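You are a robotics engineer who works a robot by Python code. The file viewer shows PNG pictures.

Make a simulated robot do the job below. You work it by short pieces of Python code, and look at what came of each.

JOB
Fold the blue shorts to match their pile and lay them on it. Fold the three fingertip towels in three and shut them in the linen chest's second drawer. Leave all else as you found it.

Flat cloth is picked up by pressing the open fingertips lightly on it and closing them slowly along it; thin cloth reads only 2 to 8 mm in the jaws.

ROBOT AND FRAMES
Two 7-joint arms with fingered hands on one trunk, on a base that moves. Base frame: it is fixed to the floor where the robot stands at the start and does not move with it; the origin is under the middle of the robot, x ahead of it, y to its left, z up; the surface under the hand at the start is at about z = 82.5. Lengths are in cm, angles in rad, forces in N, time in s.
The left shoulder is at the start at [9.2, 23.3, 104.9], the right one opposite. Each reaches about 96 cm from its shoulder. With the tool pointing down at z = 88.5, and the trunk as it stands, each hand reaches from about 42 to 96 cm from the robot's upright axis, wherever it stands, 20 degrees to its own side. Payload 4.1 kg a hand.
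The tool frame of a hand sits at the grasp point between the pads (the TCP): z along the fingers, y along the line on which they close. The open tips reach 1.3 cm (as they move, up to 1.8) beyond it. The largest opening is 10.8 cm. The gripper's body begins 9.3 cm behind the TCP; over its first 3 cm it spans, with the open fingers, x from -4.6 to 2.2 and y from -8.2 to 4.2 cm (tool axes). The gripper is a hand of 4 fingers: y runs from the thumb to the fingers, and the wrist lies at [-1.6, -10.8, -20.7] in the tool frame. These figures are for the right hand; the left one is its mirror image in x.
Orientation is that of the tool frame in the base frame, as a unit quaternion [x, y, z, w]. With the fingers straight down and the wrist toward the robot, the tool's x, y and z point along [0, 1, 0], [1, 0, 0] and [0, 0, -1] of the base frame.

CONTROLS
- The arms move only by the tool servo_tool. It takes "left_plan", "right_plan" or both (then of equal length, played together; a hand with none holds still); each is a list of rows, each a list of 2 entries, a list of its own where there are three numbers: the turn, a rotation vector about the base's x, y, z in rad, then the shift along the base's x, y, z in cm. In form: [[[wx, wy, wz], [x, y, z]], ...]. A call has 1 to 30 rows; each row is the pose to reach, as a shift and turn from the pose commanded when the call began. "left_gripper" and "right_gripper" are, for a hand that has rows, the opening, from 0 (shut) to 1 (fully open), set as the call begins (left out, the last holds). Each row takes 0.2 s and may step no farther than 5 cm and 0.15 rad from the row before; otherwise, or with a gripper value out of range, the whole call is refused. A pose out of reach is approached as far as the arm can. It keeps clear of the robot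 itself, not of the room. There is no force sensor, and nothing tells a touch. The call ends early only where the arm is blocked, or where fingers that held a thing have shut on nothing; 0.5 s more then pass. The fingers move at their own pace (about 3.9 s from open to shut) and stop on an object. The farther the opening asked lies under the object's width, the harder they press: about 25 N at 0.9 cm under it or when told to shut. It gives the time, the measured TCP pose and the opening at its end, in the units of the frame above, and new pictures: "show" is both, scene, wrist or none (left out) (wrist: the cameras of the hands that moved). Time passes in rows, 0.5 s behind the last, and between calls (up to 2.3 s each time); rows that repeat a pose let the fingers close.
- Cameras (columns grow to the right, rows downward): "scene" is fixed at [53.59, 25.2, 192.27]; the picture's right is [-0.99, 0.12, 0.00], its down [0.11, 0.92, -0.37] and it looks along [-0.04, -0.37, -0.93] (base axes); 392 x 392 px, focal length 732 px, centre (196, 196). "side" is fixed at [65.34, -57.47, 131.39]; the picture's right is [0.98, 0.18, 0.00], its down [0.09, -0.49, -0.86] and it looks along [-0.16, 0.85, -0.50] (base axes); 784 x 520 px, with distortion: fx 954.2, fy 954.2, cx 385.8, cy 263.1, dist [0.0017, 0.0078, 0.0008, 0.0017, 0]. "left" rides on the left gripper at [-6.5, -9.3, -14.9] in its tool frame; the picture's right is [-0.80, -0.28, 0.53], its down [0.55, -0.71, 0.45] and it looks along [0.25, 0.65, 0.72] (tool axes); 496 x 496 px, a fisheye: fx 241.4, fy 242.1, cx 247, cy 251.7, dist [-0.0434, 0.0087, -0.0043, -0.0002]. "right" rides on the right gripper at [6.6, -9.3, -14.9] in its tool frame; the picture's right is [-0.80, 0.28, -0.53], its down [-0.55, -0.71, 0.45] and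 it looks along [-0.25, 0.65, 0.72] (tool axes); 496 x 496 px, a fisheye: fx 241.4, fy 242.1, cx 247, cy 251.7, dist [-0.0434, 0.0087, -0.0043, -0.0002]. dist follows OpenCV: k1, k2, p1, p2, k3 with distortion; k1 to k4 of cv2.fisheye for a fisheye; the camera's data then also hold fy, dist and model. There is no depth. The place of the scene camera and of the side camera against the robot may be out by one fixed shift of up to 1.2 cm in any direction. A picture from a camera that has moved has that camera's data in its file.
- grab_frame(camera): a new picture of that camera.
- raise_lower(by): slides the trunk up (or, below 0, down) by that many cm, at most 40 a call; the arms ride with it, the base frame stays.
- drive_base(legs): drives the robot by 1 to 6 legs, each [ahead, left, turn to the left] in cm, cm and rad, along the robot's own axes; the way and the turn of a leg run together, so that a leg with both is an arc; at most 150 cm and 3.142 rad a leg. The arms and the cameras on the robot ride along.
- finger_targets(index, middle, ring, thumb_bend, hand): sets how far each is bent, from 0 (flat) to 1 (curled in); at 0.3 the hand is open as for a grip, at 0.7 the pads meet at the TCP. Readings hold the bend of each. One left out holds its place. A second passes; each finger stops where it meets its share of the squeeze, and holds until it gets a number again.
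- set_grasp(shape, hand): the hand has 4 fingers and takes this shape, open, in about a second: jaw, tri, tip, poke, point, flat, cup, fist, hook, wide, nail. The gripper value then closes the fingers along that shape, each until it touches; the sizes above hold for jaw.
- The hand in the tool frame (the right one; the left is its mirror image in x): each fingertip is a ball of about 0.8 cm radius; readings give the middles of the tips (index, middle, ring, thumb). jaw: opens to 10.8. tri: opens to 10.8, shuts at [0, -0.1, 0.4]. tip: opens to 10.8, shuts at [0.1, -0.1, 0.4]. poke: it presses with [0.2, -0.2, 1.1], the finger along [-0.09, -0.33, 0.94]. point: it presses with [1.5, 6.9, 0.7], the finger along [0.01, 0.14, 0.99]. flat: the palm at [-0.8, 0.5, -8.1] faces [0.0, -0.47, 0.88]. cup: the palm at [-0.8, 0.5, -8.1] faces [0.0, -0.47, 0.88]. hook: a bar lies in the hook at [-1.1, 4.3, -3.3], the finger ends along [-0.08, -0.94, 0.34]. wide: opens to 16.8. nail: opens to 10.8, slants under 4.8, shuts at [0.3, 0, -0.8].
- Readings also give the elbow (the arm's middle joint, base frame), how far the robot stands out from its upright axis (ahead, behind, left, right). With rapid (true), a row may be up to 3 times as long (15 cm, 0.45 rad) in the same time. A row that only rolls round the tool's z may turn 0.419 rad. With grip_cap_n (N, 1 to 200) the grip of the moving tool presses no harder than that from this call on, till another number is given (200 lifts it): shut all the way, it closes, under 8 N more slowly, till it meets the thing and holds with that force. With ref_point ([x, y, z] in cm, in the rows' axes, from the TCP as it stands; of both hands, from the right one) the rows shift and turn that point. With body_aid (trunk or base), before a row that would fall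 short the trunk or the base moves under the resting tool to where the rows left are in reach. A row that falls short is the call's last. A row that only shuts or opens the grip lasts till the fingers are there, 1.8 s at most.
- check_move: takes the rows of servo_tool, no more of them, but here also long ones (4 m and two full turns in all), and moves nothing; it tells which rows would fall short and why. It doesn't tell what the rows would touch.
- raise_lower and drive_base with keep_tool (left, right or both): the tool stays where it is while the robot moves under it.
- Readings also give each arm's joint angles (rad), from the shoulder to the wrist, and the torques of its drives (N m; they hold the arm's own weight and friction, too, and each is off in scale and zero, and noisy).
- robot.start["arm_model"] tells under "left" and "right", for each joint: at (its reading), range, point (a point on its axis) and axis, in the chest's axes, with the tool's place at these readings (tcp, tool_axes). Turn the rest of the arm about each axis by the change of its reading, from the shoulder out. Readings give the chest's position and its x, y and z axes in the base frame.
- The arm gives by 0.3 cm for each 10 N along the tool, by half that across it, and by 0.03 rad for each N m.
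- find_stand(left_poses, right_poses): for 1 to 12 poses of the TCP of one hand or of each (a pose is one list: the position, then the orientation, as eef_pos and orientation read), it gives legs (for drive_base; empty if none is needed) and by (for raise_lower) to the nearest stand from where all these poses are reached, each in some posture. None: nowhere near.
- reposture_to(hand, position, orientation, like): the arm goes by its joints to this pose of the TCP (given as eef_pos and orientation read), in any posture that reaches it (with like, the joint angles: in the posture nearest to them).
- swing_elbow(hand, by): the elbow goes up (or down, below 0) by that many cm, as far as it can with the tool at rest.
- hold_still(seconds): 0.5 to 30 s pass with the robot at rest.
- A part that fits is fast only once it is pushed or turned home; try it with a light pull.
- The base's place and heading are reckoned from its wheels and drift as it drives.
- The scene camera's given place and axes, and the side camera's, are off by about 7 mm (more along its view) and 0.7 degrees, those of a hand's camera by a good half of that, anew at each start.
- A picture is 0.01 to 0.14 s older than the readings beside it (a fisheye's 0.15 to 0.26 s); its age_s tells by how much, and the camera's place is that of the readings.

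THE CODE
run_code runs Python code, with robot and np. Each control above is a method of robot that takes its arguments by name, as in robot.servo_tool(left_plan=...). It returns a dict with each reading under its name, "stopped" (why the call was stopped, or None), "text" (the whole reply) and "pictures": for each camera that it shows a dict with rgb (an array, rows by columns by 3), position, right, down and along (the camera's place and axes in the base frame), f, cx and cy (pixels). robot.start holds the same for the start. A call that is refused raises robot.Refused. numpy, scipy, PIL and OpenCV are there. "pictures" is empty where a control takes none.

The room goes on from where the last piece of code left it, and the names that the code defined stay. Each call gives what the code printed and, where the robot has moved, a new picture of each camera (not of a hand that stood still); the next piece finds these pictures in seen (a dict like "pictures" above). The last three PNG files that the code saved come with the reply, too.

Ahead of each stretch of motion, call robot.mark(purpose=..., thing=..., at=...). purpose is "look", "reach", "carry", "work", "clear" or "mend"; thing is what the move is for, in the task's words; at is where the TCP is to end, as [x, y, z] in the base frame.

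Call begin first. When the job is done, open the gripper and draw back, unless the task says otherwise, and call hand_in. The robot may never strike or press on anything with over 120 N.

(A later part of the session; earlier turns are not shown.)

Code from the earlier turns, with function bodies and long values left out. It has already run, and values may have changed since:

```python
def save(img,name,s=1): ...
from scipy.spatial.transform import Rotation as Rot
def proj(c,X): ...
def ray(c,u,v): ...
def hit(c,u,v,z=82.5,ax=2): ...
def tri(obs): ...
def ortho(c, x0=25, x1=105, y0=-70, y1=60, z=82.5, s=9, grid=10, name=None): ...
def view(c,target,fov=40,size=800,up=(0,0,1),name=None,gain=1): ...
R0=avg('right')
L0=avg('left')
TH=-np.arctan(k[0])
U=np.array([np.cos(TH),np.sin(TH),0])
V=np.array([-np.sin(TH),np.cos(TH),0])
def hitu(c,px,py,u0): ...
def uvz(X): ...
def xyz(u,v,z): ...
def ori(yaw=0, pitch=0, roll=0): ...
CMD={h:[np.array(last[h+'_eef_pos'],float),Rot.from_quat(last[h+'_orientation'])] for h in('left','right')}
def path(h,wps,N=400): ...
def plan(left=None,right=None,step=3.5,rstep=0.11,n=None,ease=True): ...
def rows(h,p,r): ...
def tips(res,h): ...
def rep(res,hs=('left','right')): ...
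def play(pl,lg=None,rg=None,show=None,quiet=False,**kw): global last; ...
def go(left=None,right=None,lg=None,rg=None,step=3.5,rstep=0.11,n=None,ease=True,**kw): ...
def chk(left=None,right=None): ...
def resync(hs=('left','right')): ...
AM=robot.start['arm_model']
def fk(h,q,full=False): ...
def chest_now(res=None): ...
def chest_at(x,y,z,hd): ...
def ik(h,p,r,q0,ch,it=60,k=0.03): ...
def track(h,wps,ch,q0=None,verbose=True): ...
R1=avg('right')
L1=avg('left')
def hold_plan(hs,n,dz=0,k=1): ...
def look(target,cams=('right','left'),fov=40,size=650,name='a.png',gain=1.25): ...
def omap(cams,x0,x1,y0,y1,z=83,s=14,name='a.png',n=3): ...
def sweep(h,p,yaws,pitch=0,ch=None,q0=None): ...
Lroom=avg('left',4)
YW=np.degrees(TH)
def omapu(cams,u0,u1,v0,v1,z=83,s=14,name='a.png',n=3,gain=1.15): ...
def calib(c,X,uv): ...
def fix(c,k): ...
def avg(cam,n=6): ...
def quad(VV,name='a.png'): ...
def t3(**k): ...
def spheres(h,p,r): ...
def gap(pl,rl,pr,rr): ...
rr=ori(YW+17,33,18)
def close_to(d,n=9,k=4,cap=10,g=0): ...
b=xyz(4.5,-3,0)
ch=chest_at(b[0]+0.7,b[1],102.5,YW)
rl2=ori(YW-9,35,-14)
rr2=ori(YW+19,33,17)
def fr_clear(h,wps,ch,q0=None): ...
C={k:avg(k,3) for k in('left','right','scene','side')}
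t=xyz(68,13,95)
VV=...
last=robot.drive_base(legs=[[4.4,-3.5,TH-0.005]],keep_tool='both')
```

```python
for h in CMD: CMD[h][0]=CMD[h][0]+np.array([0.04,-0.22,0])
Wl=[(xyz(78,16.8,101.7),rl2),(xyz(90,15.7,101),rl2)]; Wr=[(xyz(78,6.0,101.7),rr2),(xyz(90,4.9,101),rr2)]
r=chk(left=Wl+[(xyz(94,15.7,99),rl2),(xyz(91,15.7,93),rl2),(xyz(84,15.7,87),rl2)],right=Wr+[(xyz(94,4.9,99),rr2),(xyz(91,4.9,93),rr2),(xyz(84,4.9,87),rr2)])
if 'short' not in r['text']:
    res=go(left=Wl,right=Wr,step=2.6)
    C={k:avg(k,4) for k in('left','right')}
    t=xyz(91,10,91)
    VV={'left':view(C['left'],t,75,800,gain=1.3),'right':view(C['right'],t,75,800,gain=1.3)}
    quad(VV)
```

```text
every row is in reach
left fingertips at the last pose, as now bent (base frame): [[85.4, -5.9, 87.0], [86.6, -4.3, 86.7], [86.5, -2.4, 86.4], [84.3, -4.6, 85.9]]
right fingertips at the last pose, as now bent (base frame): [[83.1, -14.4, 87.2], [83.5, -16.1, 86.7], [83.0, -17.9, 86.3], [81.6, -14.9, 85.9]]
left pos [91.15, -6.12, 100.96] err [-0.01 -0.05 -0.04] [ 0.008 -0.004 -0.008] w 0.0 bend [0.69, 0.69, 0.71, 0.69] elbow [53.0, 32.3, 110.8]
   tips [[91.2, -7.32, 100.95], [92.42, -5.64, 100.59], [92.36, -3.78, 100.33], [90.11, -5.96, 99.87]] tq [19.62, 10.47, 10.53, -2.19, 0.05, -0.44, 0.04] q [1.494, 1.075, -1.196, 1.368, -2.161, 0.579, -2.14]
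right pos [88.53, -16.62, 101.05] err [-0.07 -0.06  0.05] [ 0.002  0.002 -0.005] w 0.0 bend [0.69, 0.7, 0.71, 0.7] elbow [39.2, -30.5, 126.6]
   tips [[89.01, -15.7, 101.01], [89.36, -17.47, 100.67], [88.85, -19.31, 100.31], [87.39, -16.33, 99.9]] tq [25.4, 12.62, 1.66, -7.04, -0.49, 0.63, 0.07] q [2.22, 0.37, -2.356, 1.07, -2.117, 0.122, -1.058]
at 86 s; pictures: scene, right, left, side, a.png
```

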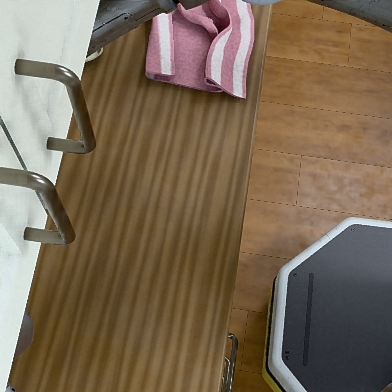

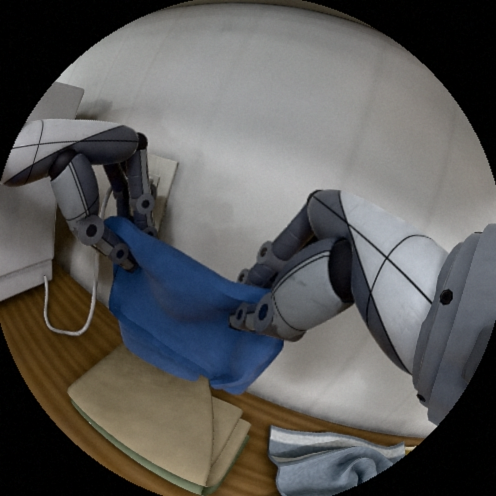

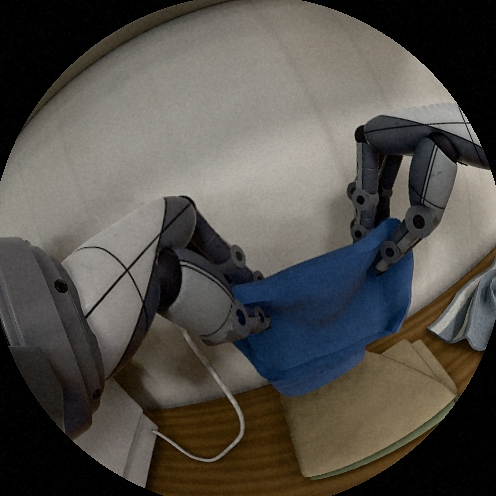

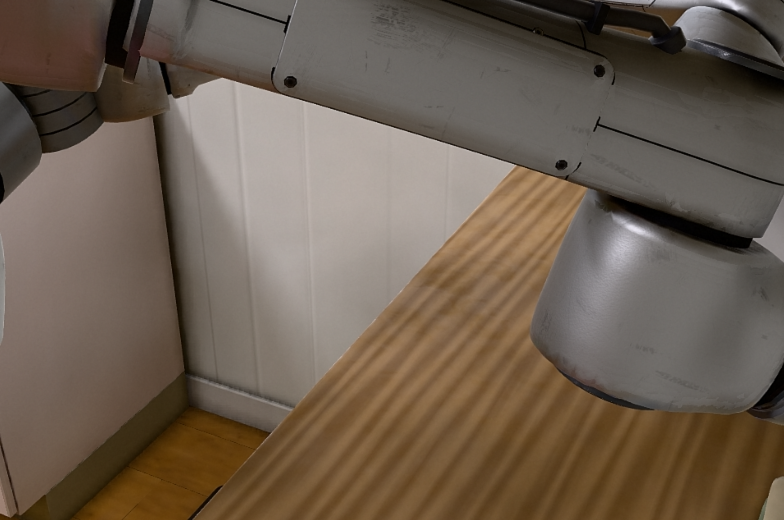

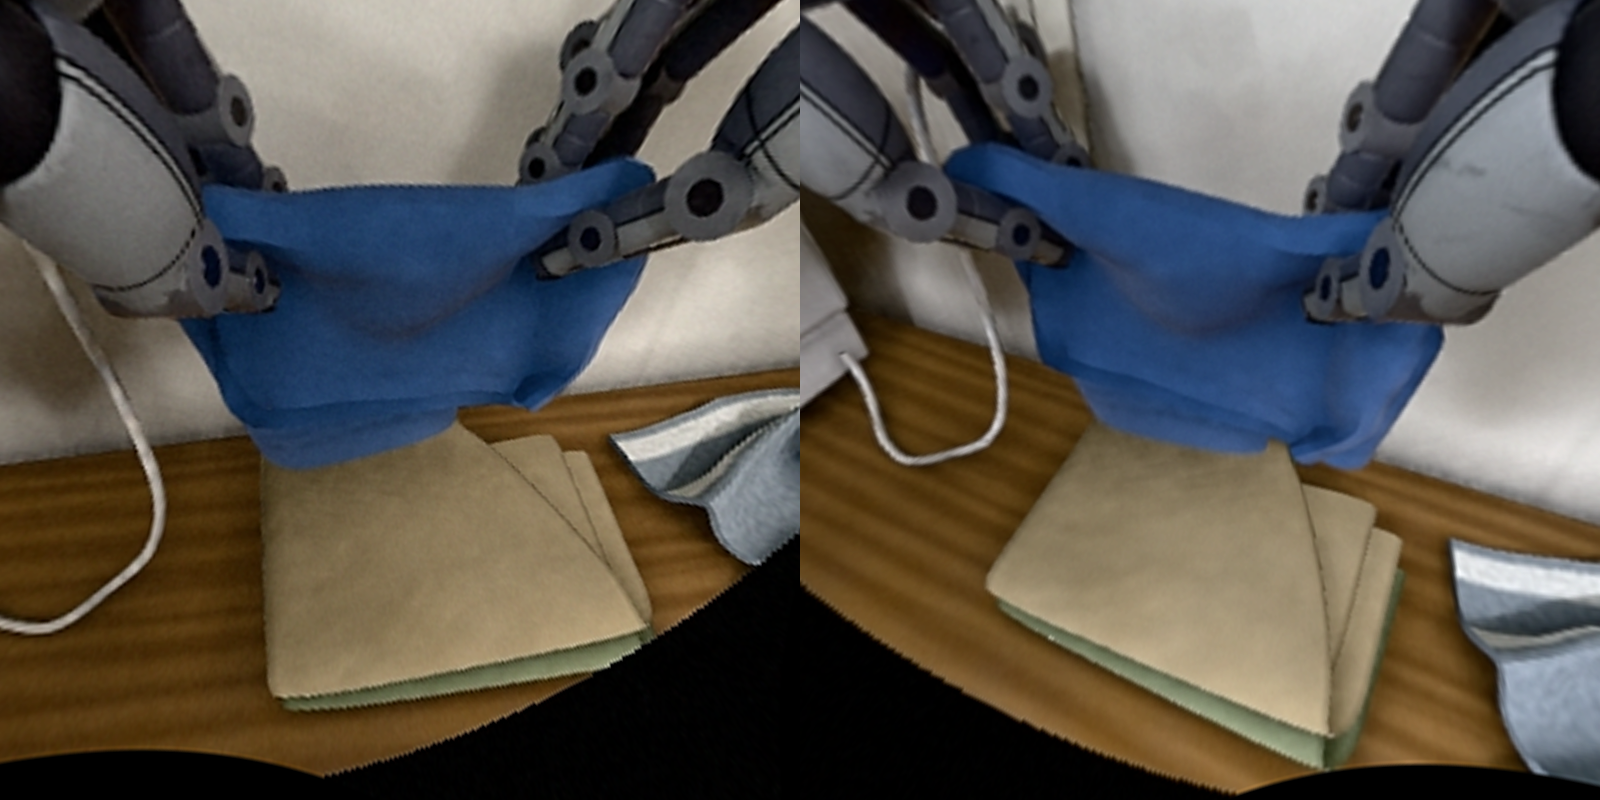

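```python
print('pile near-left',t3(left=(272,694),right=(988-800,587)))
print('pile near-right',t3(left=(648,630),right=(1330-800,738)))
print('hem1',t3(left=(553,436),right=(1375-800,506)),'hem2',t3(left=(587,452),right=(1401-800,540)))
print('waist right',t3(left=(457,421),right=(1268-800,448)))
print('waist left',t3(left=(275,466),right=(1100-800,423)))
print('leg hem left',t3(left=(245,425),right=(1050-800,366)))
print('leg hem right',t3(left=(535,410),right=(1300-800,461)))
print('towel corner',t3(left=(610,437),right=(1451-800,540)))
print('wall foot',[uvz(hit(VV['left'],*p)).round(1) for p in[(5,463),(240,436),(600,392),(790,368)]],[uvz(hit(VV['right'],p[0]-800,p[1])).round(1) for p in[(880,320),(1060,368),(1400,468),(1590,522)]])
X,r_=tri([(L1,155,66),(R1,256,11),(L0,572/2.4,193/2.4),(R0,532/2.4,158/2.4)]); print('plug',uvz(X),r_)
X,r_=tri([(L1,146,67),(R1,245,4),(R0,515/2.4,155/2.4)]); print('plug end',uvz(X),r_)
X,r_=tri([(L1,184,120),(R1,252,57),(R0,527/2.4,235/2.4)]); print('plate corner',uvz(X),r_)
```

```text
pile near-left (array([80.8, 17.6, 84.8]), array([0.09, 0.09]))
pile near-right (array([80.4,  0.2, 84.1]), array([0.01, 0.01]))
hem1 (array([92.5, -0.1, 84.4]), array([0.05, 0.05])) hem2 (array([91. , -1.8, 84.2]), array([0.02, 0.02]))
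waist right (array([92.3,  6.4, 87.2]), array([0.05, 0.05]))
waist left (array([91.7, 16.8, 86.2]), array([0.23, 0.23]))
leg hem left (array([88.9, 17.1, 92.9]), array([0.03, 0.03]))
leg hem right (array([88.1,  4.3, 92.1]), array([0.02, 0.02]))
towel corner (array([93. , -4.8, 82.6]), array([0.04, 0.04]))
wall foot [array([98.7, 34.4, 82.5]), array([98.1, 19.6, 82.5]), array([97.2, -6.2, 82.5]), array([ 96.7, -21.8,  82.5])] [array([98.3, 42.2, 82.5]), array([98.2, 24.4, 82.5]), array([97.4, -1.6, 82.5]), array([ 97.2, -12.6,  82.5])]
plug [ 97.17839928  23.29196671 104.52      ] [0.16 0.42 0.31 0.07]
plug end [ 94.10888388  23.46994196 104.88      ] [0.23 0.03 0.24]
plate corner [108.28066474  25.16511958  94.28      ] [2.9  2.87 1.78]
at 86 s; pictures: none, as the robot has not moved
```

```python
prof=[(93.6,100.6),(94.6,99.0),(93.9,96.6),(92.2,93.8),(89.8,91.2),(86.8,88.8),(84.2,87.3)]
Wl=[(xyz(u,15.3,z),rl2) for u,z in prof]; Wr=[(xyz(u,4.4,z),rr2) for u,z in prof]
r=chk(left=Wl,right=Wr)
if 'short' not in r['text']:
    res=go(left=Wl,right=Wr,step=1.5)
    C={k:avg(k,4) for k in('left','right')}
    t=xyz(86,10,86)
    VV={'left':view(C['left'],t,75,800,gain=1.3),'right':view(C['right'],t,75,800,gain=1.3)}
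    quad(VV)
```

```text
every row is in reach
left fingertips at the last pose, as now bent (base frame): [[85.5, -6.4, 87.3], [86.7, -4.7, 87.0], [86.6, -2.8, 86.7], [84.4, -5.1, 86.2]]
right fingertips at the last pose, as now bent (base frame): [[83.2, -14.9, 87.4], [83.6, -16.6, 87.0], [83.1, -18.4, 86.6], [81.6, -15.5, 86.2]]
t: 87.3
left_eef_pos: [91.57, -6.45, 100.99]
left_orientation: [0.771, 0.551, 0.071, 0.311]
left_grip_width: 0.0
left_shape: jaw
left_bend: [0.69, 0.7, 0.71, 0.69]
left_fingertips: [[-1.05, 0.28, 0.51], [1.0, 0.72, 0.68], [2.7, 0.16, 0.11], [0.0, -1.48, 0.33]]
left_joint angles: [1.497, 1.063, -1.201, 1.342, -2.147, 0.571, -2.157]
left_joint torques: [18.96, 10.96, 10.48, -3.05, 0.25, -0.59, 0.05]
left_elbow: [53.2, 31.8, 110.8]
right_eef_pos: [88.99, -16.89, 100.87]
right_orientation: [0.672, 0.671, 0.302, 0.085]
right_grip_width: 0.0
right_shape: jaw
right_bend: [0.69, 0.7, 0.71, 0.7]
right_fingertips: [[0.79, 0.29, 0.37], [-0.99, 0.58, 0.49], [-2.81, 0.12, -0.03], [0.03, -1.59, 0.41]]
right_joint angles: [2.217, 0.351, -2.391, 1.038, -2.073, 0.093, -1.077]
right_joint torques: [26.77, 13.2, 1.75, -7.64, -0.33, 0.35, 0.13]
right_elbow: [39.4, -30.0, 126.2]
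left joints allow a turn about the tool's z of: [0.175, -2.269]
right joints allow a turn about the tool's z of: [0.0, -1.222]
trunk travel left (down, up): [-53.3, 40.7]
robot x, y, heading: [4.03, -4.22, -0.248]
stands out: [89.0, 29.0, 54.0, 30.0]
chest position: [4.42, -4.14, 102.64]
chest axes: [[0.9694, -0.2455, -0.0047], [0.2455, 0.9694, -0.0002], [0.0046, -0.001, 1.0]]
stopped in row 2 (left hand): the arm was blocked; the commanded pose is now the measured one
STOPPED stopped in row 2 (left hand): the arm was blocked; the commanded pose is now the measured one
left pos [91.57, -6.45, 100.99] err [ 6.14 -1.37 13.69] [ 0.008 -0.004 -0.008] w 0.0 bend [0.69, 0.7, 0.71, 0.69] elbow [53.2, 31.8, 110.8]
   tips [[91.62, -7.65, 100.98], [92.84, -5.97, 100.62], [92.78, -4.11, 100.36], [90.53, -6.29, 99.9]] tq [18.96, 10.96, 10.48, -3.05, 0.25, -0.59, 0.05] q [1.497, 1.063, -1.201, 1.342, -2.147, 0.571, -2.157]
right pos [88.99, -16.89, 100.87] err [ 6.14 -1.22 13.57] [-0.001  0.002 -0.005] w 0.0 bend [0.69, 0.7, 0.71, 0.7] elbow [39.4, -30.0, 126.2]
   tips [[89.36, -16.05, 100.95], [89.82, -17.74, 100.49], [89.31, -19.59, 100.14], [87.85, -16.61, 99.72]] tq [26.77, 13.2, 1.75, -7.64, -0.33, 0.35, 0.13] q [2.217, 0.351, -2.391, 1.038, -2.073, 0.093, -1.077]
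at 88 s; pictures: scene, right, left, side, a.png
```

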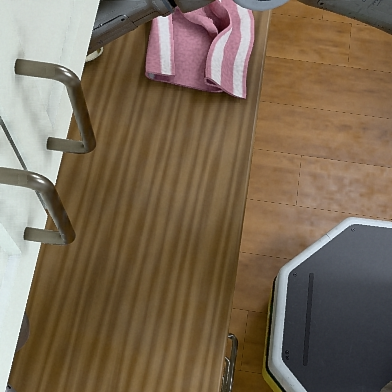

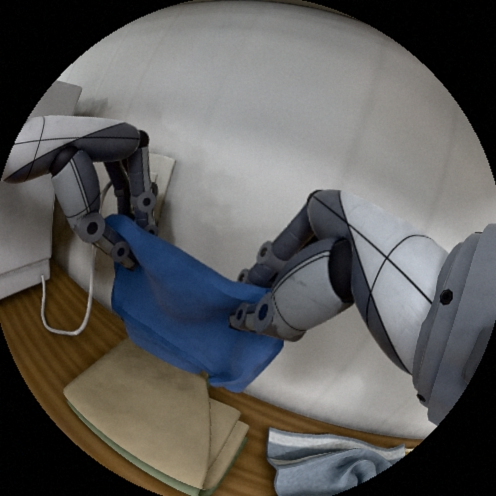

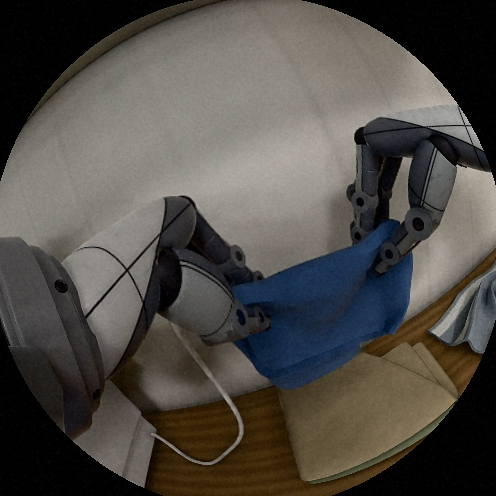

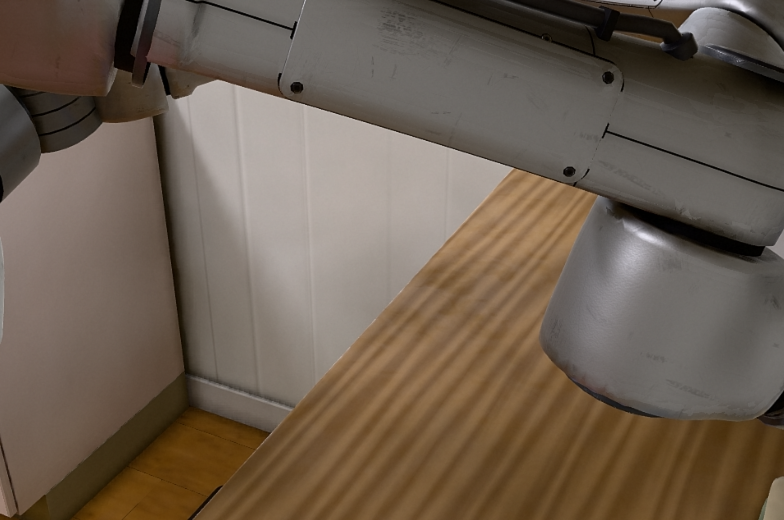

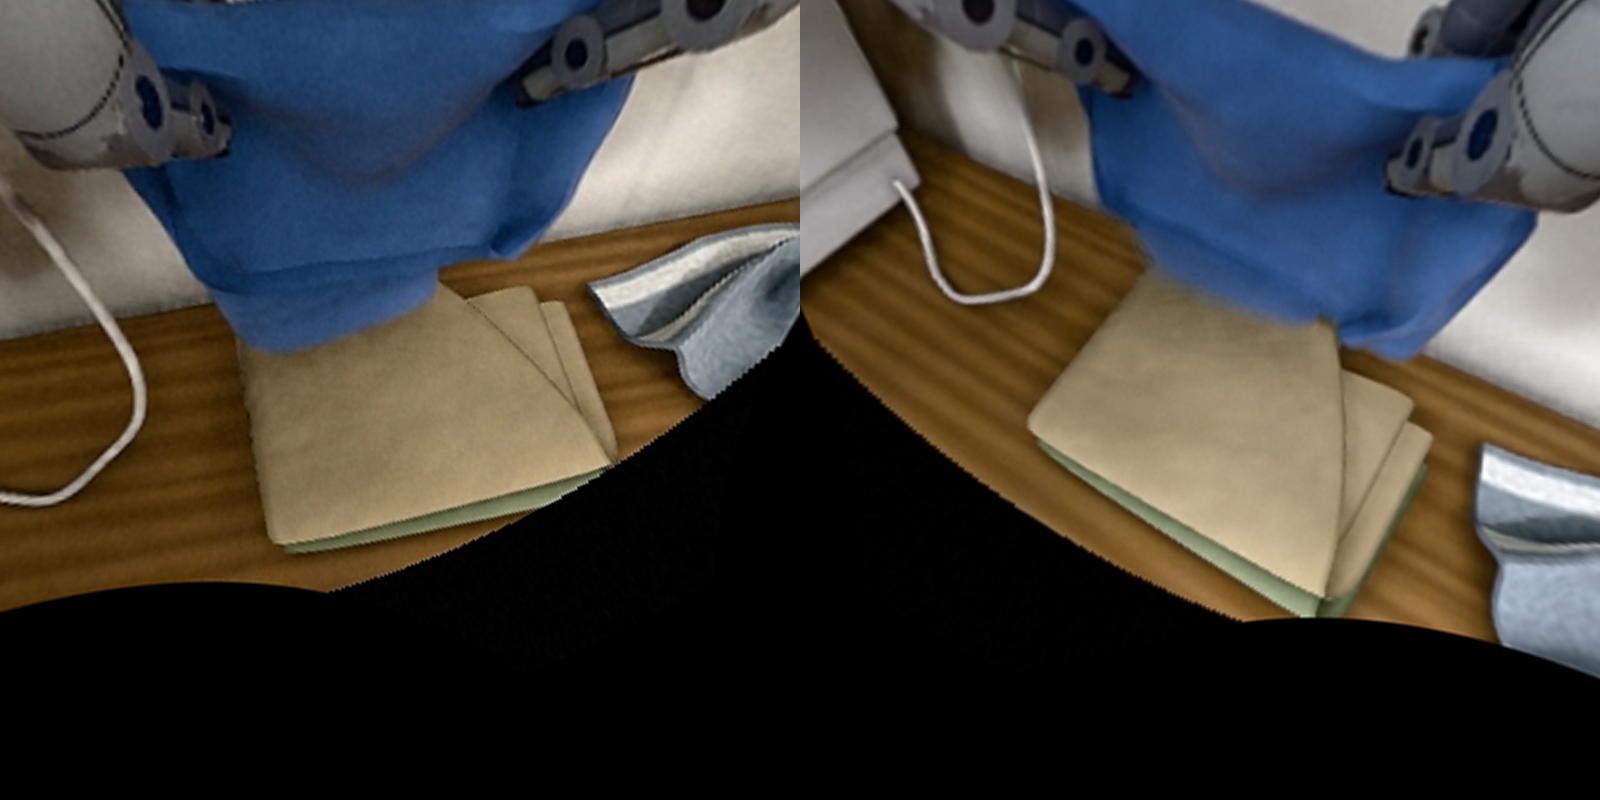

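```python
resync()
def links(h,q,ch):
    c,Rc=ch; P_,R_,pts,axs=fk(h,q,True); pts=pts@Rc.T+c; axs=axs@Rc.T
    a=axs[4]; end=pts[4]+a*((pts[5]-pts[4])@a); st=pts[4]+a*((pts[3]-pts[4])@a)
    return dict(sh=pts[1],elbow=pts[3],fstart=st,fend=end,wrist=pts[5],flange=pts[6],tcp=Rc@P_+c,ax4=axs[3],ax6=axs[5])
for h in('left','right'):
    print(h,{k:uvz(v).round(1).tolist() for k,v in links(h,last[h+'_joint angles'],chest_now()).items()})
print('fridge: base front-right',uvz(hit(R0,128/2.4,316/2.4)).round(1),'back-right',uvz(hit(R0,355/2.4,240/2.4)).round(1))
X,r_=tri([(L0,290/2.4,345/2.4),(Lroom,113,121)]); print('door top right',uvz(X).round(1),r_)
Rn=avg('right',3);Ln=avg('left',3)
view(Rn,xyz(70,38,105),90,800,name='a.png',gain=1.3)
save(Lroom['rgb'],'b.png',2.2)
```

```text
left {'sh': [14.3, 20.3, 104.6], 'elbow': [44.2, 43.6, 110.7], 'fstart': [46.0, 46.2, 111.1], 'fend': [72.7, 27.3, 115.4], 'wrist': [70.3, 23.0, 111.3], 'flange': [75.4, 21.7, 109.6], 'tcp': [90.1, 15.6, 101.3], 'ax4': [0.2, 0.0, -1.0], 'ax6': [0.4, 0.7, 0.6]}
right {'sh': [13.4, -25.9, 106.0], 'elbow': [45.5, -19.7, 126.2], 'fstart': [46.9, -20.1, 129.0], 'fend': [73.7, -4.5, 117.8], 'wrist': [72.3, -6.4, 111.8], 'flange': [77.1, -4.2, 110.0], 'tcp': [90.1, 4.8, 101.3], 'ax4': [-0.4, 0.9, 0.3], 'ax6': [-0.2, -0.3, -0.9]}
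fridge: base front-right [66.  40.6 82.5] back-right [98.  41.5 82.5]
door top right [ 64.3  39.2 115.4] [0.16 0.16]
at 90 s; pictures: a.png, b.png
```

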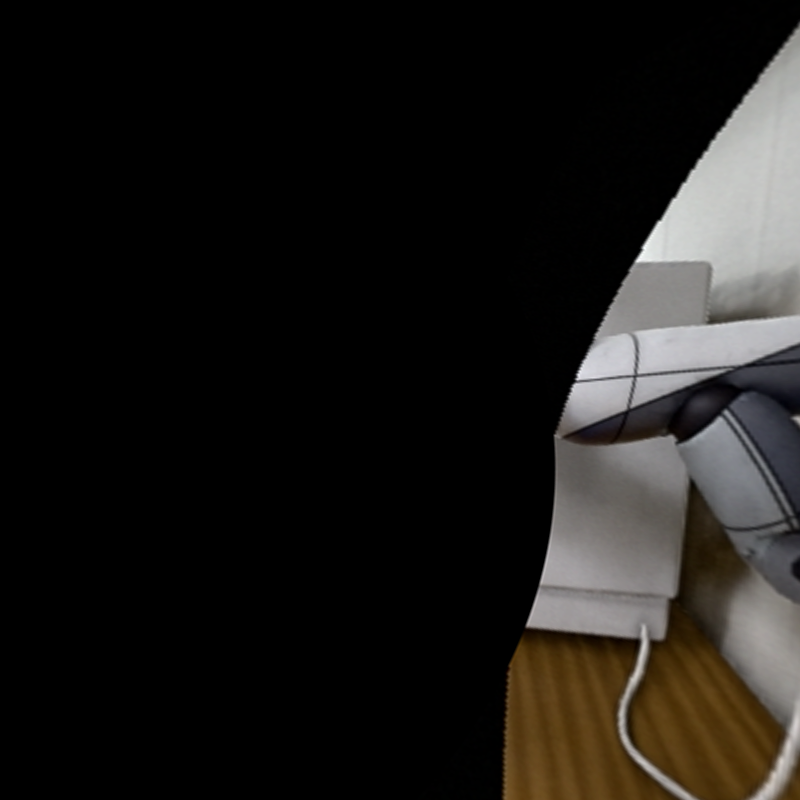

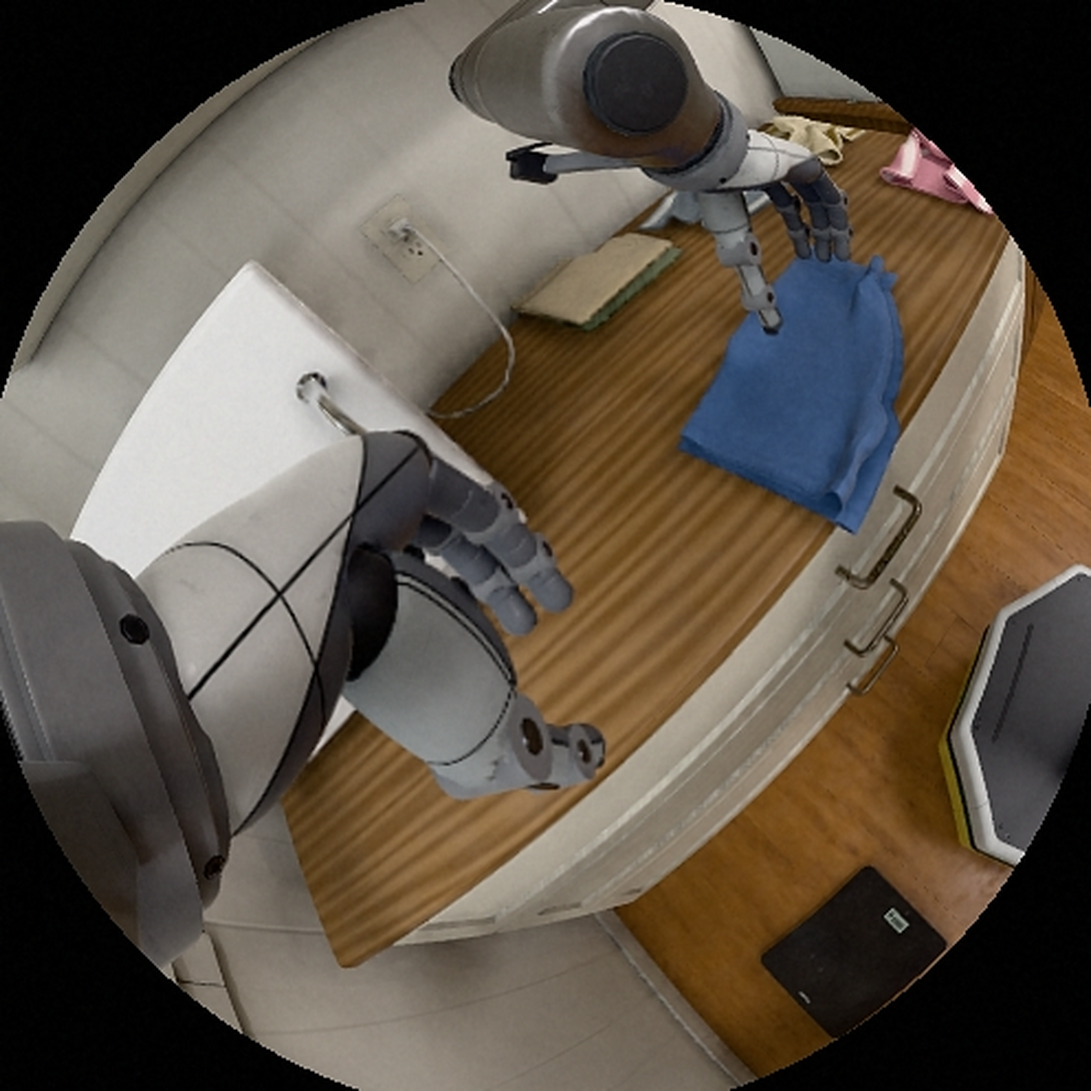

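```python
def seg_pts(a,b,n=14): return a+np.linspace(0,1,n)[:,None]*(b-a)
BOX={'fridge':([62.5,39,82],[98,66,116.5]),'fhandle':([58,42,95],[64,50,112]),'cab':([60.5,-45,133],[98,62,200]),'cabhandle':([56.5,-5,136],[62,25,160]),'counter':([42.5,-52,0],[98,68,82.5]),'wall':([97.5,-300,0],[120,300,250]),'table':([40,-200,80],[98,-52,92])}
def boxd(Pts,b): 
    return np.linalg.norm(np.maximum(0,np.maximum(np.array(b[0])-Pts,Pts-np.array(b[1]))),axis=1).min()
def clear(h,q,ch):
    Lk={k:uvz(v) for k,v in links(h,q,ch).items()}
    parts=[(seg_pts(Lk['sh'],Lk['elbow']),6.5),(seg_pts(Lk['elbow']-5*Lk['ax4'],Lk['elbow']+5*Lk['ax4'],3),6.5),(seg_pts(Lk['fstart'],Lk['fend']),5),(seg_pts(Lk['wrist']-2*Lk['ax6'],Lk['fend'],4),5.5)]
    d={k:round(float(min(boxd(p,b)-r for p,r in parts)),1) for k,b in BOX.items()}
    return {k:v for k,v in d.items() if v<8}
def now_clear():
    for h in('left','right'): print(h,clear(h,last[h+'_joint angles'],chest_now()))
now_clear()
robot.mark(purpose='mend',thing='blue shorts',at=CMD['left'][0].round(1).tolist())
last=robot.swing_elbow(hand='left',by=11); rep(last,['left']); print(last['stopped']); now_clear()
```

```text
left {'fridge': -1.4, 'fhandle': -1.4}
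right {'cab': 3.9}
left pos [91.66, -6.29, 100.93] err [ 0.09  0.16 -0.06] [-0.003  0.001  0.002] w 0.0 bend [0.69, 0.7, 0.71, 0.69] elbow [51.2, 28.3, 121.2]
   tips [[91.72, -7.49, 100.93], [92.93, -5.81, 100.55], [92.87, -3.95, 100.29], [90.62, -6.13, 99.84]] tq [20.6, 4.43, 9.46, -4.26, -0.01, -0.12, 0.04] q [1.909, 1.042, -1.871, 1.347, -2.189, 0.332, -1.693]
None
left {'fridge': 2.4, 'fhandle': 5.9}
right {'cab': 3.9}
at 91 s; pictures: scene, side
```

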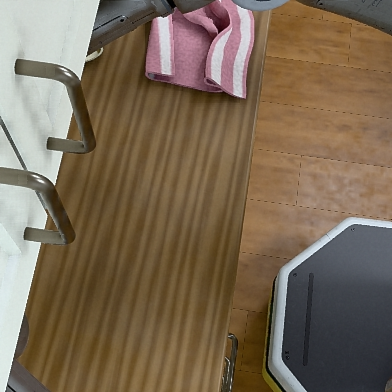

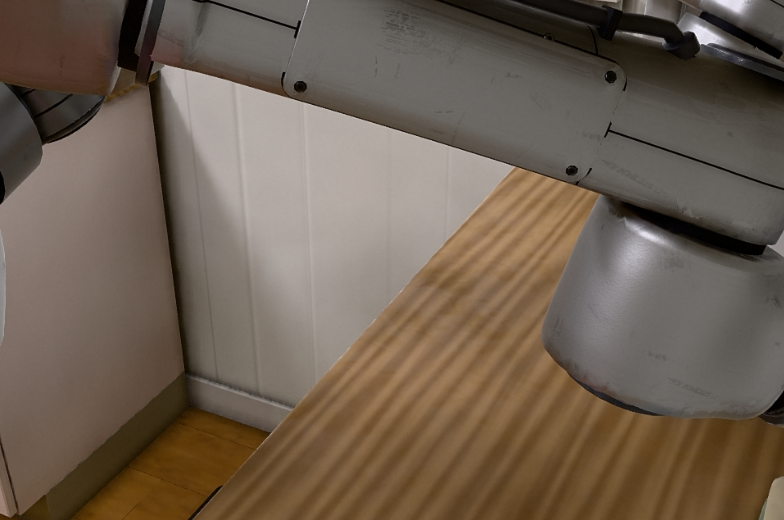

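```python
def sim(pl,ch=None,k=0.0,q0=None,every=1,verbose=True):
    ch=ch or chest_now(); worst={}
    for h,(p,r) in pl.items():
        q=np.array(q0[h] if q0 else last[h+'_joint angles'],float); w={}; mm=9; me=0
        for i in range(len(p)):
            q,err,marg,pts=ik(h,p[i],r[i],q,ch,12,k=k)
            for a,b in clear(h,q,ch).items(): w[a]=min(w.get(a,99),b)
            if marg.min()<mm: mm=marg.min(); mj=marg.argmin()+1
            me=max(me,err)
        if verbose: print(h,'clear',w,'minmarg %.2f j%d maxerr %.1f'%(mm,mj,me),'end q',q.round(2),'elb',uvz(pts[3]).round(0))
        worst[h]=(w,mm,me,q)
    return worst
pl=plan(left=Wl,right=Wr,step=1.5); sim(pl)
q=np.array(last['left_joint angles']); q2=q.copy(); q2[2]-=0.4; q2[0]+=0.15
q2,err,marg,pts=ik('left',*CMD['left'],q2,chest_now(),40,k=0); print(q2.round(2),uvz(pts[3]),clear('left',q2,chest_now()))
sim({'left':pl['left']},q0={'left':q2})
```

```text
left clear {'fridge': 0.6, 'fhandle': 0.2, 'counter': 7.4} minmarg 0.10 j5 maxerr 0.0 end q [ 1.47  1.11 -1.48  1.69 -2.77  0.62 -1.4 ] elb [ 43.  45. 110.]
right clear {'cab': 4.4} minmarg 0.03 j3 maxerr 4.2 end q [ 1.96  0.49 -2.02  1.44 -2.81  0.58 -0.73] elb [ 50. -26. 119.]
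[ 1.99  0.99 -2.02  1.34 -2.25  0.28 -1.53] [ 43.4497708   37.73352596 123.13466748] {'fridge': 4.3, 'cab': 7.0}
left clear {'fridge': 1.3, 'cab': 6.4, 'fhandle': 0.7, 'counter': 7.4} minmarg 0.06 j5 maxerr 0.0 end q [ 1.54  1.11 -1.57  1.7  -2.8   0.62 -1.31] elb [ 43.  45. 111.]
at 91 s; pictures: none, as the robot has not moved
```

```python
c0,Rc0=chest_now()
for dv,pit in [(0,27),(-8,35),(-8,27),(-12,27)]:
    ch=(c0+dv*V,Rc0)
    rl3=ori(YW-9,pit,-14); rr3=ori(YW+19,pit-2,17)
    Wl=[(xyz(u,15.3,z),rl3) for u,z in prof]; Wr=[(xyz(u,4.4,z),rr3) for u,z in prof]
    q0={h:ik(h,*CMD[h],last[h+'_joint angles'],ch,40,k=0)[0] for h in CMD}
    print(dv,pit); sim(plan(left=Wl,right=Wr,step=1.5),ch=ch,q0=q0,k=0.003)
```

```text
0 27
left clear {'fridge': -0.9, 'fhandle': 0.3, 'cab': 7.1} minmarg 0.34 j7 maxerr 0.0 end q [ 1.6   1.1  -1.63  1.57 -2.41  0.49 -1.62] elb [ 44.  44. 113.]
right clear {'cab': 4.6, 'cabhandle': 7.3} minmarg 0.03 j3 maxerr 7.3 end q [ 2.06  0.41 -2.2   1.33 -2.59  0.32 -0.75] elb [ 48. -23. 122.]
-8 35
left clear {'fridge': 2.2, 'cab': 5.4, 'cabhandle': 7.1, 'fhandle': 2.6, 'counter': 7.6} minmarg 0.09 j3 maxerr 0.0 end q [ 1.25  1.24 -1.23  1.62 -2.57  0.46 -1.75] elb [ 39.  42. 106.]
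right clear {} minmarg 0.03 j3 maxerr 18.5 end q [ 2.05  0.25 -2.14  1.26 -2.68  0.54 -0.63] elb [ 48. -25. 119.]
-8 27
left clear {'cab': 3.0, 'cabhandle': 4.6, 'fridge': 5.3, 'fhandle': 5.6} minmarg 0.03 j3 maxerr 4.9 end q [ 1.79  1.17 -1.98  1.54 -2.52  0.26 -1.4 ] elb [ 41.  37. 118.]
right clear {} minmarg 0.03 j3 maxerr 19.5 end q [ 2.18  0.1  -2.43  1.16 -2.57  0.24 -0.39] elb [ 45. -19. 121.]
-12 27
left clear {'cab': 3.7, 'cabhandle': 5.4, 'fridge': 6.4, 'fhandle': 7.3} minmarg 0.03 j3 maxerr 3.0 end q [ 1.8   1.21 -2.04  1.49 -2.46  0.16 -1.46] elb [ 40.  34. 118.]
right clear {} minmarg 0.03 j3 maxerr 26.2 end q [ 2.21 -0.06 -2.54  1.04 -2.46  0.16 -0.31] elb [ 43. -18. 120.]
at 91 s; pictures: none, as the robot has not moved
```

```python
def ik_elb(h,p,r,ez,q0,ch,it=40):
    c,Rc=ch; pt=Rc.T@(np.array(p,float)-c); Rt=Rc.T@r.as_matrix(); q=np.array(q0,float)
    for i in range(it):
        P_,R_,pts,axs=fk(h,q,True)
        e=np.r_[(pt-P_)/30,Rot.from_matrix(Rt@R_.T).as_rotvec(),(ez-c[2]-pts[3][2])/30*0.3]
        J=np.vstack([np.cross(axs,P_-pts).T/30,axs.T,np.r_[np.cross(axs[:3],pts[3]-pts[:3])[:,2]/30*0.3,0,0,0,0]])
        dq=J.T@np.linalg.solve(J@J.T+2e-4*np.eye(7),e); dq*=min(1,0.25/max(1e-9,abs(dq).max())); q=q+dq
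        if abs(e).max()<2e-4: break
    rg=np.array(AM[h]['range']); marg=np.minimum(q-rg[:,0],rg[:,1]-q)
    return q,np.linalg.norm(e[:6])*30,marg
def scan(h,wps,ch,ezs,q0):
    for p,r in wps:
        s=''
        for ez in ezs:
            q,err,marg=ik_elb(h,p,r,ez,q0,ch); cl=clear(h,q,ch)
            s+=' | %d: '%ez+('--' if err>0.3 else 'm%.2f(j%d) j6 %.2f c%.1f'%(marg.min(),marg.argmin()+1,q[5],min(cl.values()) if cl else 8))
        print(h[0],uvz(p).round(0),s)
for dv,yl,pit in [(0,-2,30),(-6,-2,30),(-6,-9,30)]:
    ch=(c0+dv*V,Rc0); rl3=ori(YW+yl,pit,-14); rr3=ori(YW+22,pit,17)
    print('dv',dv,'yl',yl,'gap %.1f'%gap(xyz(90,15.3,99),rl3,xyz(90,4.4,99),rr3))
    P4=[prof[i] for i in(1,3,4,6)]
    scan('left',[(xyz(u,15.3,z),rl3) for u,z in P4],ch,(108,113,117,121),[1.7,1,-1.6,1.3,-2.2,0.5,-1.8])
    scan('right',[(xyz(u,4.4,z),rr3) for u,z in P4],ch,(108,113,117,121),[1.7,.6,-1.6,1.1,-2.2,0.5,-1.6])
```

```text
dv 0 yl -2 gap 4.0
l [95. 15. 99.]  | 108: m0.69(j5) j6 0.70 c-0.9 | 113: m0.82(j5) j6 0.57 c-0.2 | 117: m0.86(j3) j6 0.45 c1.0 | 121: m0.53(j3) j6 0.31 c3.8
l [92. 15. 94.]  | 108: m0.57(j5) j6 0.66 c-0.6 | 113: m0.61(j5) j6 0.55 c0.4 | 117: m0.62(j5) j6 0.46 c1.9 | 121: m0.50(j3) j6 0.37 c4.7
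l [90. 15. 91.]  | 108: m0.46(j5) j6 0.68 c-0.5 | 113: m0.46(j5) j6 0.59 c0.7 | 117: m0.43(j5) j6 0.52 c2.6 | 121: m0.35(j5) j6 0.45 c5.2
l [84. 15. 87.]  | 108: m0.27(j5) j6 0.76 c0.9 | 113: m0.24(j5) j6 0.71 c1.7 | 117: m0.18(j5) j6 0.67 c3.4 | 121: m0.10(j5) j6 0.64 c6.4
r [95.  4. 99.]  | 108: m0.30(j7) j6 0.49 c8.0 | 113: m0.23(j7) j6 0.28 c8.0 | 117: m-0.69(j7) j6 -0.03 c8.0 | 121: --
r [92.  4. 94.]  | 108: m0.62(j7) j6 0.41 c8.0 | 113: m0.70(j7) j6 0.23 c8.0 | 117: m0.27(j7) j6 -0.02 c8.0 | 121: m-0.14(j3) j6 -0.19 c8.0
r [90.  4. 91.]  | 108: m0.76(j5) j6 0.43 c8.0 | 113: m0.82(j5) j6 0.30 c8.0 | 117: m0.61(j3) j6 0.20 c8.0 | 121: m0.16(j5) j6 0.19 c8.0
r [84.  4. 87.]  | 108: m0.39(j5) j6 0.56 c8.0 | 113: m0.33(j5) j6 0.49 c8.0 | 117: m0.22(j5) j6 0.45 c8.0 | 121: m0.02(j5) j6 0.44 c8.0
dv -6 yl -2 gap 4.0
l [95. 15. 99.]  | 108: m0.59(j7) j6 0.62 c1.1 | 113: m0.70(j7) j6 0.48 c1.7 | 117: m0.78(j7) j6 0.34 c2.8 | 121: m0.40(j3) j6 0.17 c4.9
l [92. 15. 94.]  | 108: m0.71(j5) j6 0.56 c1.2 | 113: m0.75(j5) j6 0.44 c2.2 | 117: m0.72(j3) j6 0.34 c3.8 | 121: m0.44(j3) j6 0.25 c6.6
l [90. 15. 91.]  | 108: m0.58(j5) j6 0.57 c1.9 | 113: m0.55(j5) j6 0.47 c2.9 | 117: m0.48(j5) j6 0.40 c4.6 | 121: m0.31(j5) j6 0.35 c7.2
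l [84. 15. 87.]  | 108: m0.34(j5) j6 0.64 c3.2 | 113: m0.26(j5) j6 0.59 c4.3 | 117: m0.16(j5) j6 0.56 c5.8 | 121: m0.02(j5) j6 0.55 c8.0
r [95.  4. 99.]  | 108: m0.28(j7) j6 0.49 c8.0 | 113: m0.14(j7) j6 0.24 c8.0 | 117: m-0.79(j7) j6 -0.03 c8.0 | 121: --
r [92.  4. 94.]  | 108: m0.65(j7) j6 0.42 c8.0 | 113: m0.69(j3) j6 0.22 c8.0 | 117: m0.14(j7) j6 -0.03 c8.0 | 121: --
r [90.  4. 91.]  | 108: m0.74(j5) j6 0.45 c8.0 | 113: m0.80(j2) j6 0.31 c8.0 | 117: m0.49(j3) j6 0.17 c8.0 | 121: m-0.15(j5) j6 0.22 c8.0
r [84.  4. 87.]  | 108: m0.38(j5) j6 0.59 c8.0 | 113: m0.36(j5) j6 0.51 c8.0 | 117: m0.30(j5) j6 0.45 c8.0 | 121: m0.10(j5) j6 0.41 c8.0
dv -6 yl -9 gap 6.0
l [95. 15. 99.]  | 108: m0.25(j7) j6 0.51 c-0.4 | 113: m0.23(j7) j6 0.32 c0.1 | 117: m-0.07(j7) j6 0.12 c1.1 | 121: --
l [92. 15. 94.]  | 108: m0.48(j7) j6 0.40 c-0.4 | 113: m0.56(j7) j6 0.24 c0.3 | 117: m0.47(j7) j6 0.06 c1.4 | 121: m0.27(j3) j6 -0.00 c5.5
l [90. 15. 91.]  | 108: m0.70(j7) j6 0.39 c-0.1 | 113: m0.87(j5) j6 0.27 c0.9 | 117: m0.64(j3) j6 0.19 c2.8 | 121: m0.20(j5) j6 0.19 c6.5
l [84. 15. 87.]  | 108: m0.50(j5) j6 0.45 c1.9 | 113: m0.34(j5) j6 0.40 c3.2 | 117: m0.14(j5) j6 0.38 c5.0 | 121: m-0.14(j5) j6 0.41 c7.8
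r [95.  4. 99.]  | 108: m0.28(j7) j6 0.49 c8.0 | 113: m0.14(j7) j6 0.24 c8.0 | 117: m-0.79(j7) j6 -0.03 c8.0 | 121: --
r [92.  4. 94.]  | 108: m0.65(j7) j6 0.42 c8.0 | 113: m0.69(j3) j6 0.22 c8.0 | 117: m0.14(j7) j6 -0.03 c8.0 | 121: --
r [90.  4. 91.]  | 108: m0.74(j5) j6 0.45 c8.0 | 113: m0.80(j2) j6 0.31 c8.0 | 117: m0.49(j3) j6 0.17 c8.0 | 121: m-0.15(j5) j6 0.22 c8.0
r [84.  4. 87.]  | 108: m0.38(j5) j6 0.59 c8.0 | 113: m0.36(j5) j6 0.51 c8.0 | 117: m0.30(j5) j6 0.45 c8.0 | 121: m0.10(j5) j6 0.41 c8.0
at 91 s; pictures: none, as the robot has not moved
```

```python
rl3=ori(YW-1,29,-14); rr3=ori(YW+19,33,17)
print(gap(xyz(90,15.3,99),rl3,xyz(90,4.4,99),rr3))
Wl=[(xyz(u,15.3,z),rl3) for u,z in prof]; Wr=[(xyz(u,4.4,z),rr3) for u,z in prof]
r=chk(left=Wl,right=Wr)
robot.mark(purpose='carry',thing='blue shorts',at=xyz(84,15.3,87.3).round(1).tolist())
if 'short' not in r['text']:
    res=go(left=Wl[:3],right=Wr[:3],step=1.5,rstep=0.06); now_clear()
    C={k:avg(k,3) for k in('left','right')}
    t=xyz(93,10,89)
    VV={'left':view(C['left'],t,75,700,gain=1.3),'right':view(C['right'],t,75,700,gain=1.3)}
    quad(VV)
```

```text
2.9939427205462876
every row is in reach
left fingertips at the last pose, as now bent (base frame): [[85.6, -6.2, 87.3], [86.5, -4.4, 86.9], [86.2, -2.5, 86.6], [84.3, -5.0, 86.3]]
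right fingertips at the last pose, as now bent (base frame): [[83.2, -14.7, 87.4], [83.7, -16.4, 87.0], [83.2, -18.2, 86.6], [81.7, -15.3, 86.1]]
left pos [94.93, -7.3, 96.6] err [0.08 0.08 0.  ] [-0.001  0.004  0.002] w 0.0 bend [0.69, 0.7, 0.71, 0.69] elbow [52.9, 22.1, 121.21]
   tips [[95.13, -8.48, 96.55], [96.09, -6.66, 96.11], [95.77, -4.82, 95.92], [93.77, -7.25, 95.63]] tq [21.55, 7.35, 6.83, -5.61, -0.13, -0.06, 0.02] q [1.939, 0.869, -2.065, 1.152, -1.96, 0.332, -1.709]
right pos [92.29, -17.86, 96.6] err [0.02 0.11 0.  ] [ 0.002  0.001 -0.003] w 0.0 bend [0.69, 0.7, 0.71, 0.7] elbow [41.9, -28.0, 121.8]
   tips [[92.7, -16.92, 96.55], [93.12, -18.71, 96.22], [92.61, -20.55, 95.86], [91.15, -17.58, 95.45]] tq [26.76, 13.09, 0.26, -7.63, -0.67, 0.92, 0.15] q [2.121, 0.251, -2.436, 0.916, -2.454, 0.075, -0.658]
left {'fridge': 4.3, 'fhandle': 6.7}
right {'cab': 7.4}
at 94 s; pictures: scene, right, left, side, a.png
```

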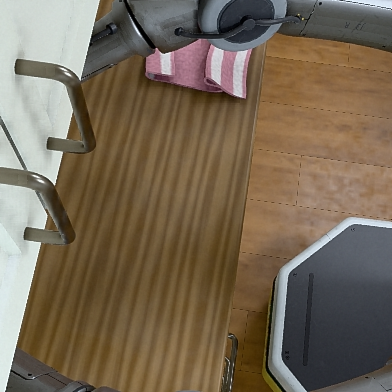

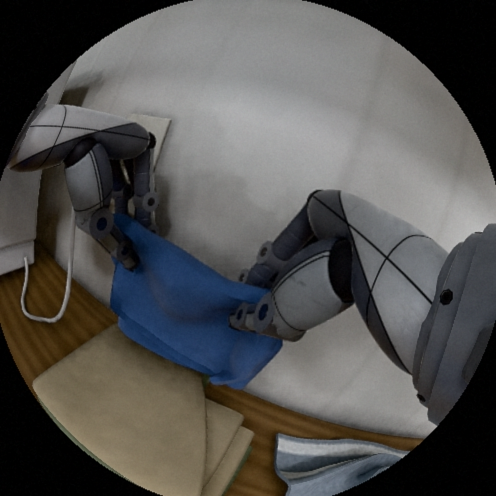

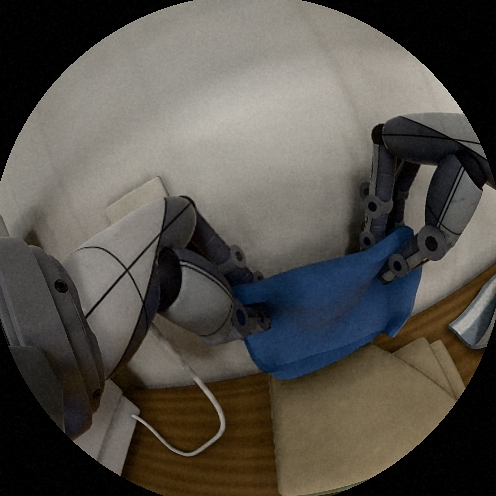

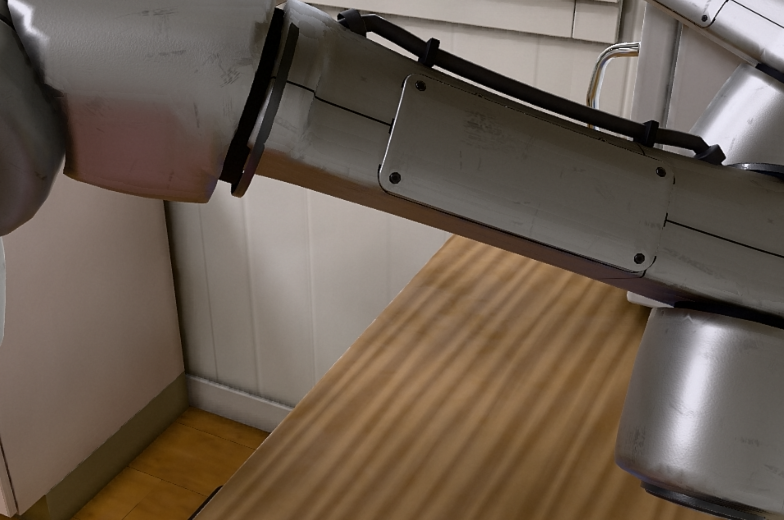

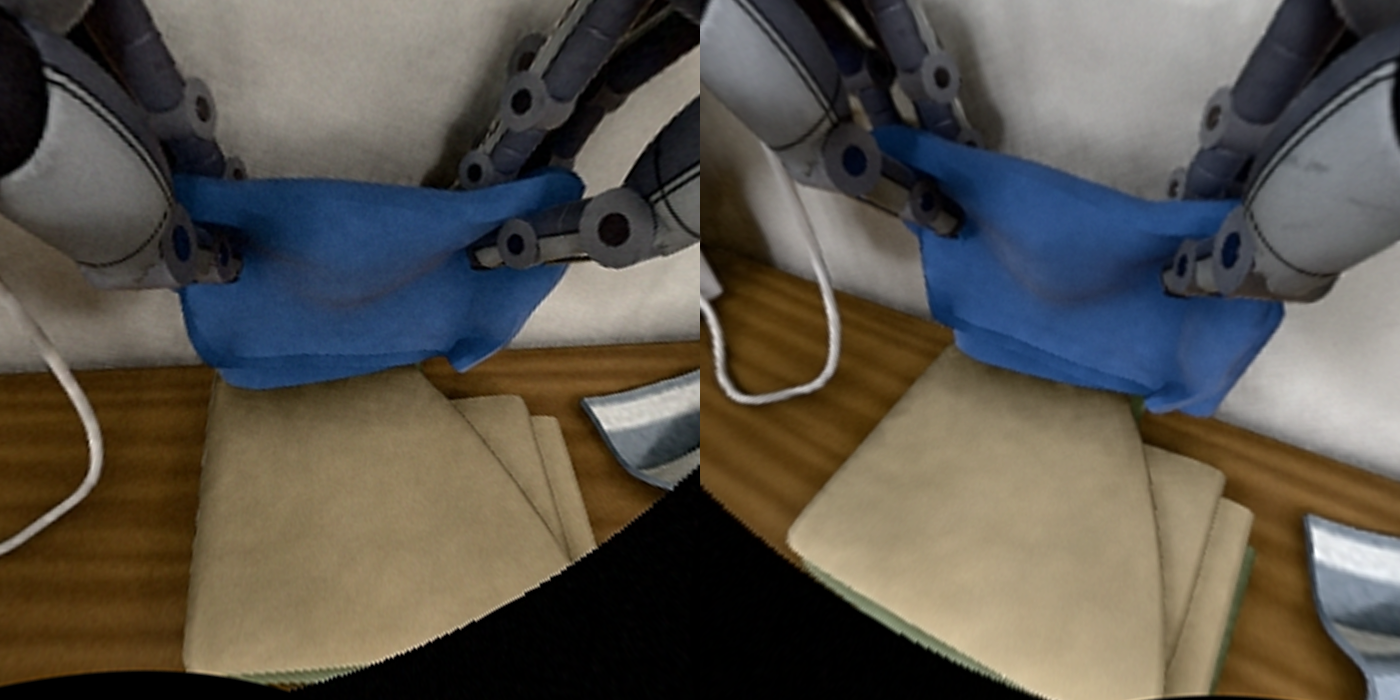

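```python
res=go(left=Wl[3:5],right=Wr[3:5],step=1.5); now_clear()
def two(t,fov=75,size=700,name='a.png',cams=('left','right'),gain=1.3):
    global C,VV
    C={k:avg(k,3) for k in cams}
    VV={k:view(C[k],t,fov if k in('left','right') else fov/3,size,gain=gain,up=U if k=='scene' else (0,0,1)) for k in cams}
    quad(VV,name)
two(xyz(90,10,87))
```

```text
left pos [90.85, -6.32, 91.21] err [-0.02  0.09  0.01] [-0.     0.002  0.004] w 0.0 bend [0.69, 0.7, 0.71, 0.69] elbow [53.2, 25.9, 118.5]
   tips [[91.05, -7.5, 91.16], [92.01, -5.68, 90.73], [91.69, -3.84, 90.54], [89.69, -6.27, 90.24]] tq [19.87, 7.48, 7.72, -3.93, -0.69, 0.27, 0.01] q [1.831, 0.96, -1.894, 1.412, -2.405, 0.513, -1.381]
right pos [88.22, -16.91, 91.19] err [-0.07  0.09 -0.01] [ 0.003  0.003 -0.003] w 0.0 bend [0.69, 0.7, 0.71, 0.7] elbow [42.1, -35.7, 119.6]
   tips [[88.63, -15.96, 91.14], [89.05, -17.76, 90.8], [88.55, -19.6, 90.45], [87.08, -16.63, 90.05]] tq [26.31, 11.63, 4.28, -5.39, -0.63, 0.75, 0.08] q [1.981, 0.44, -2.058, 1.178, -2.592, 0.356, -0.909]
left {'fridge': 3.3, 'fhandle': 4.6}
right {}
at 96 s; pictures: scene, right, left, side, a.png
```

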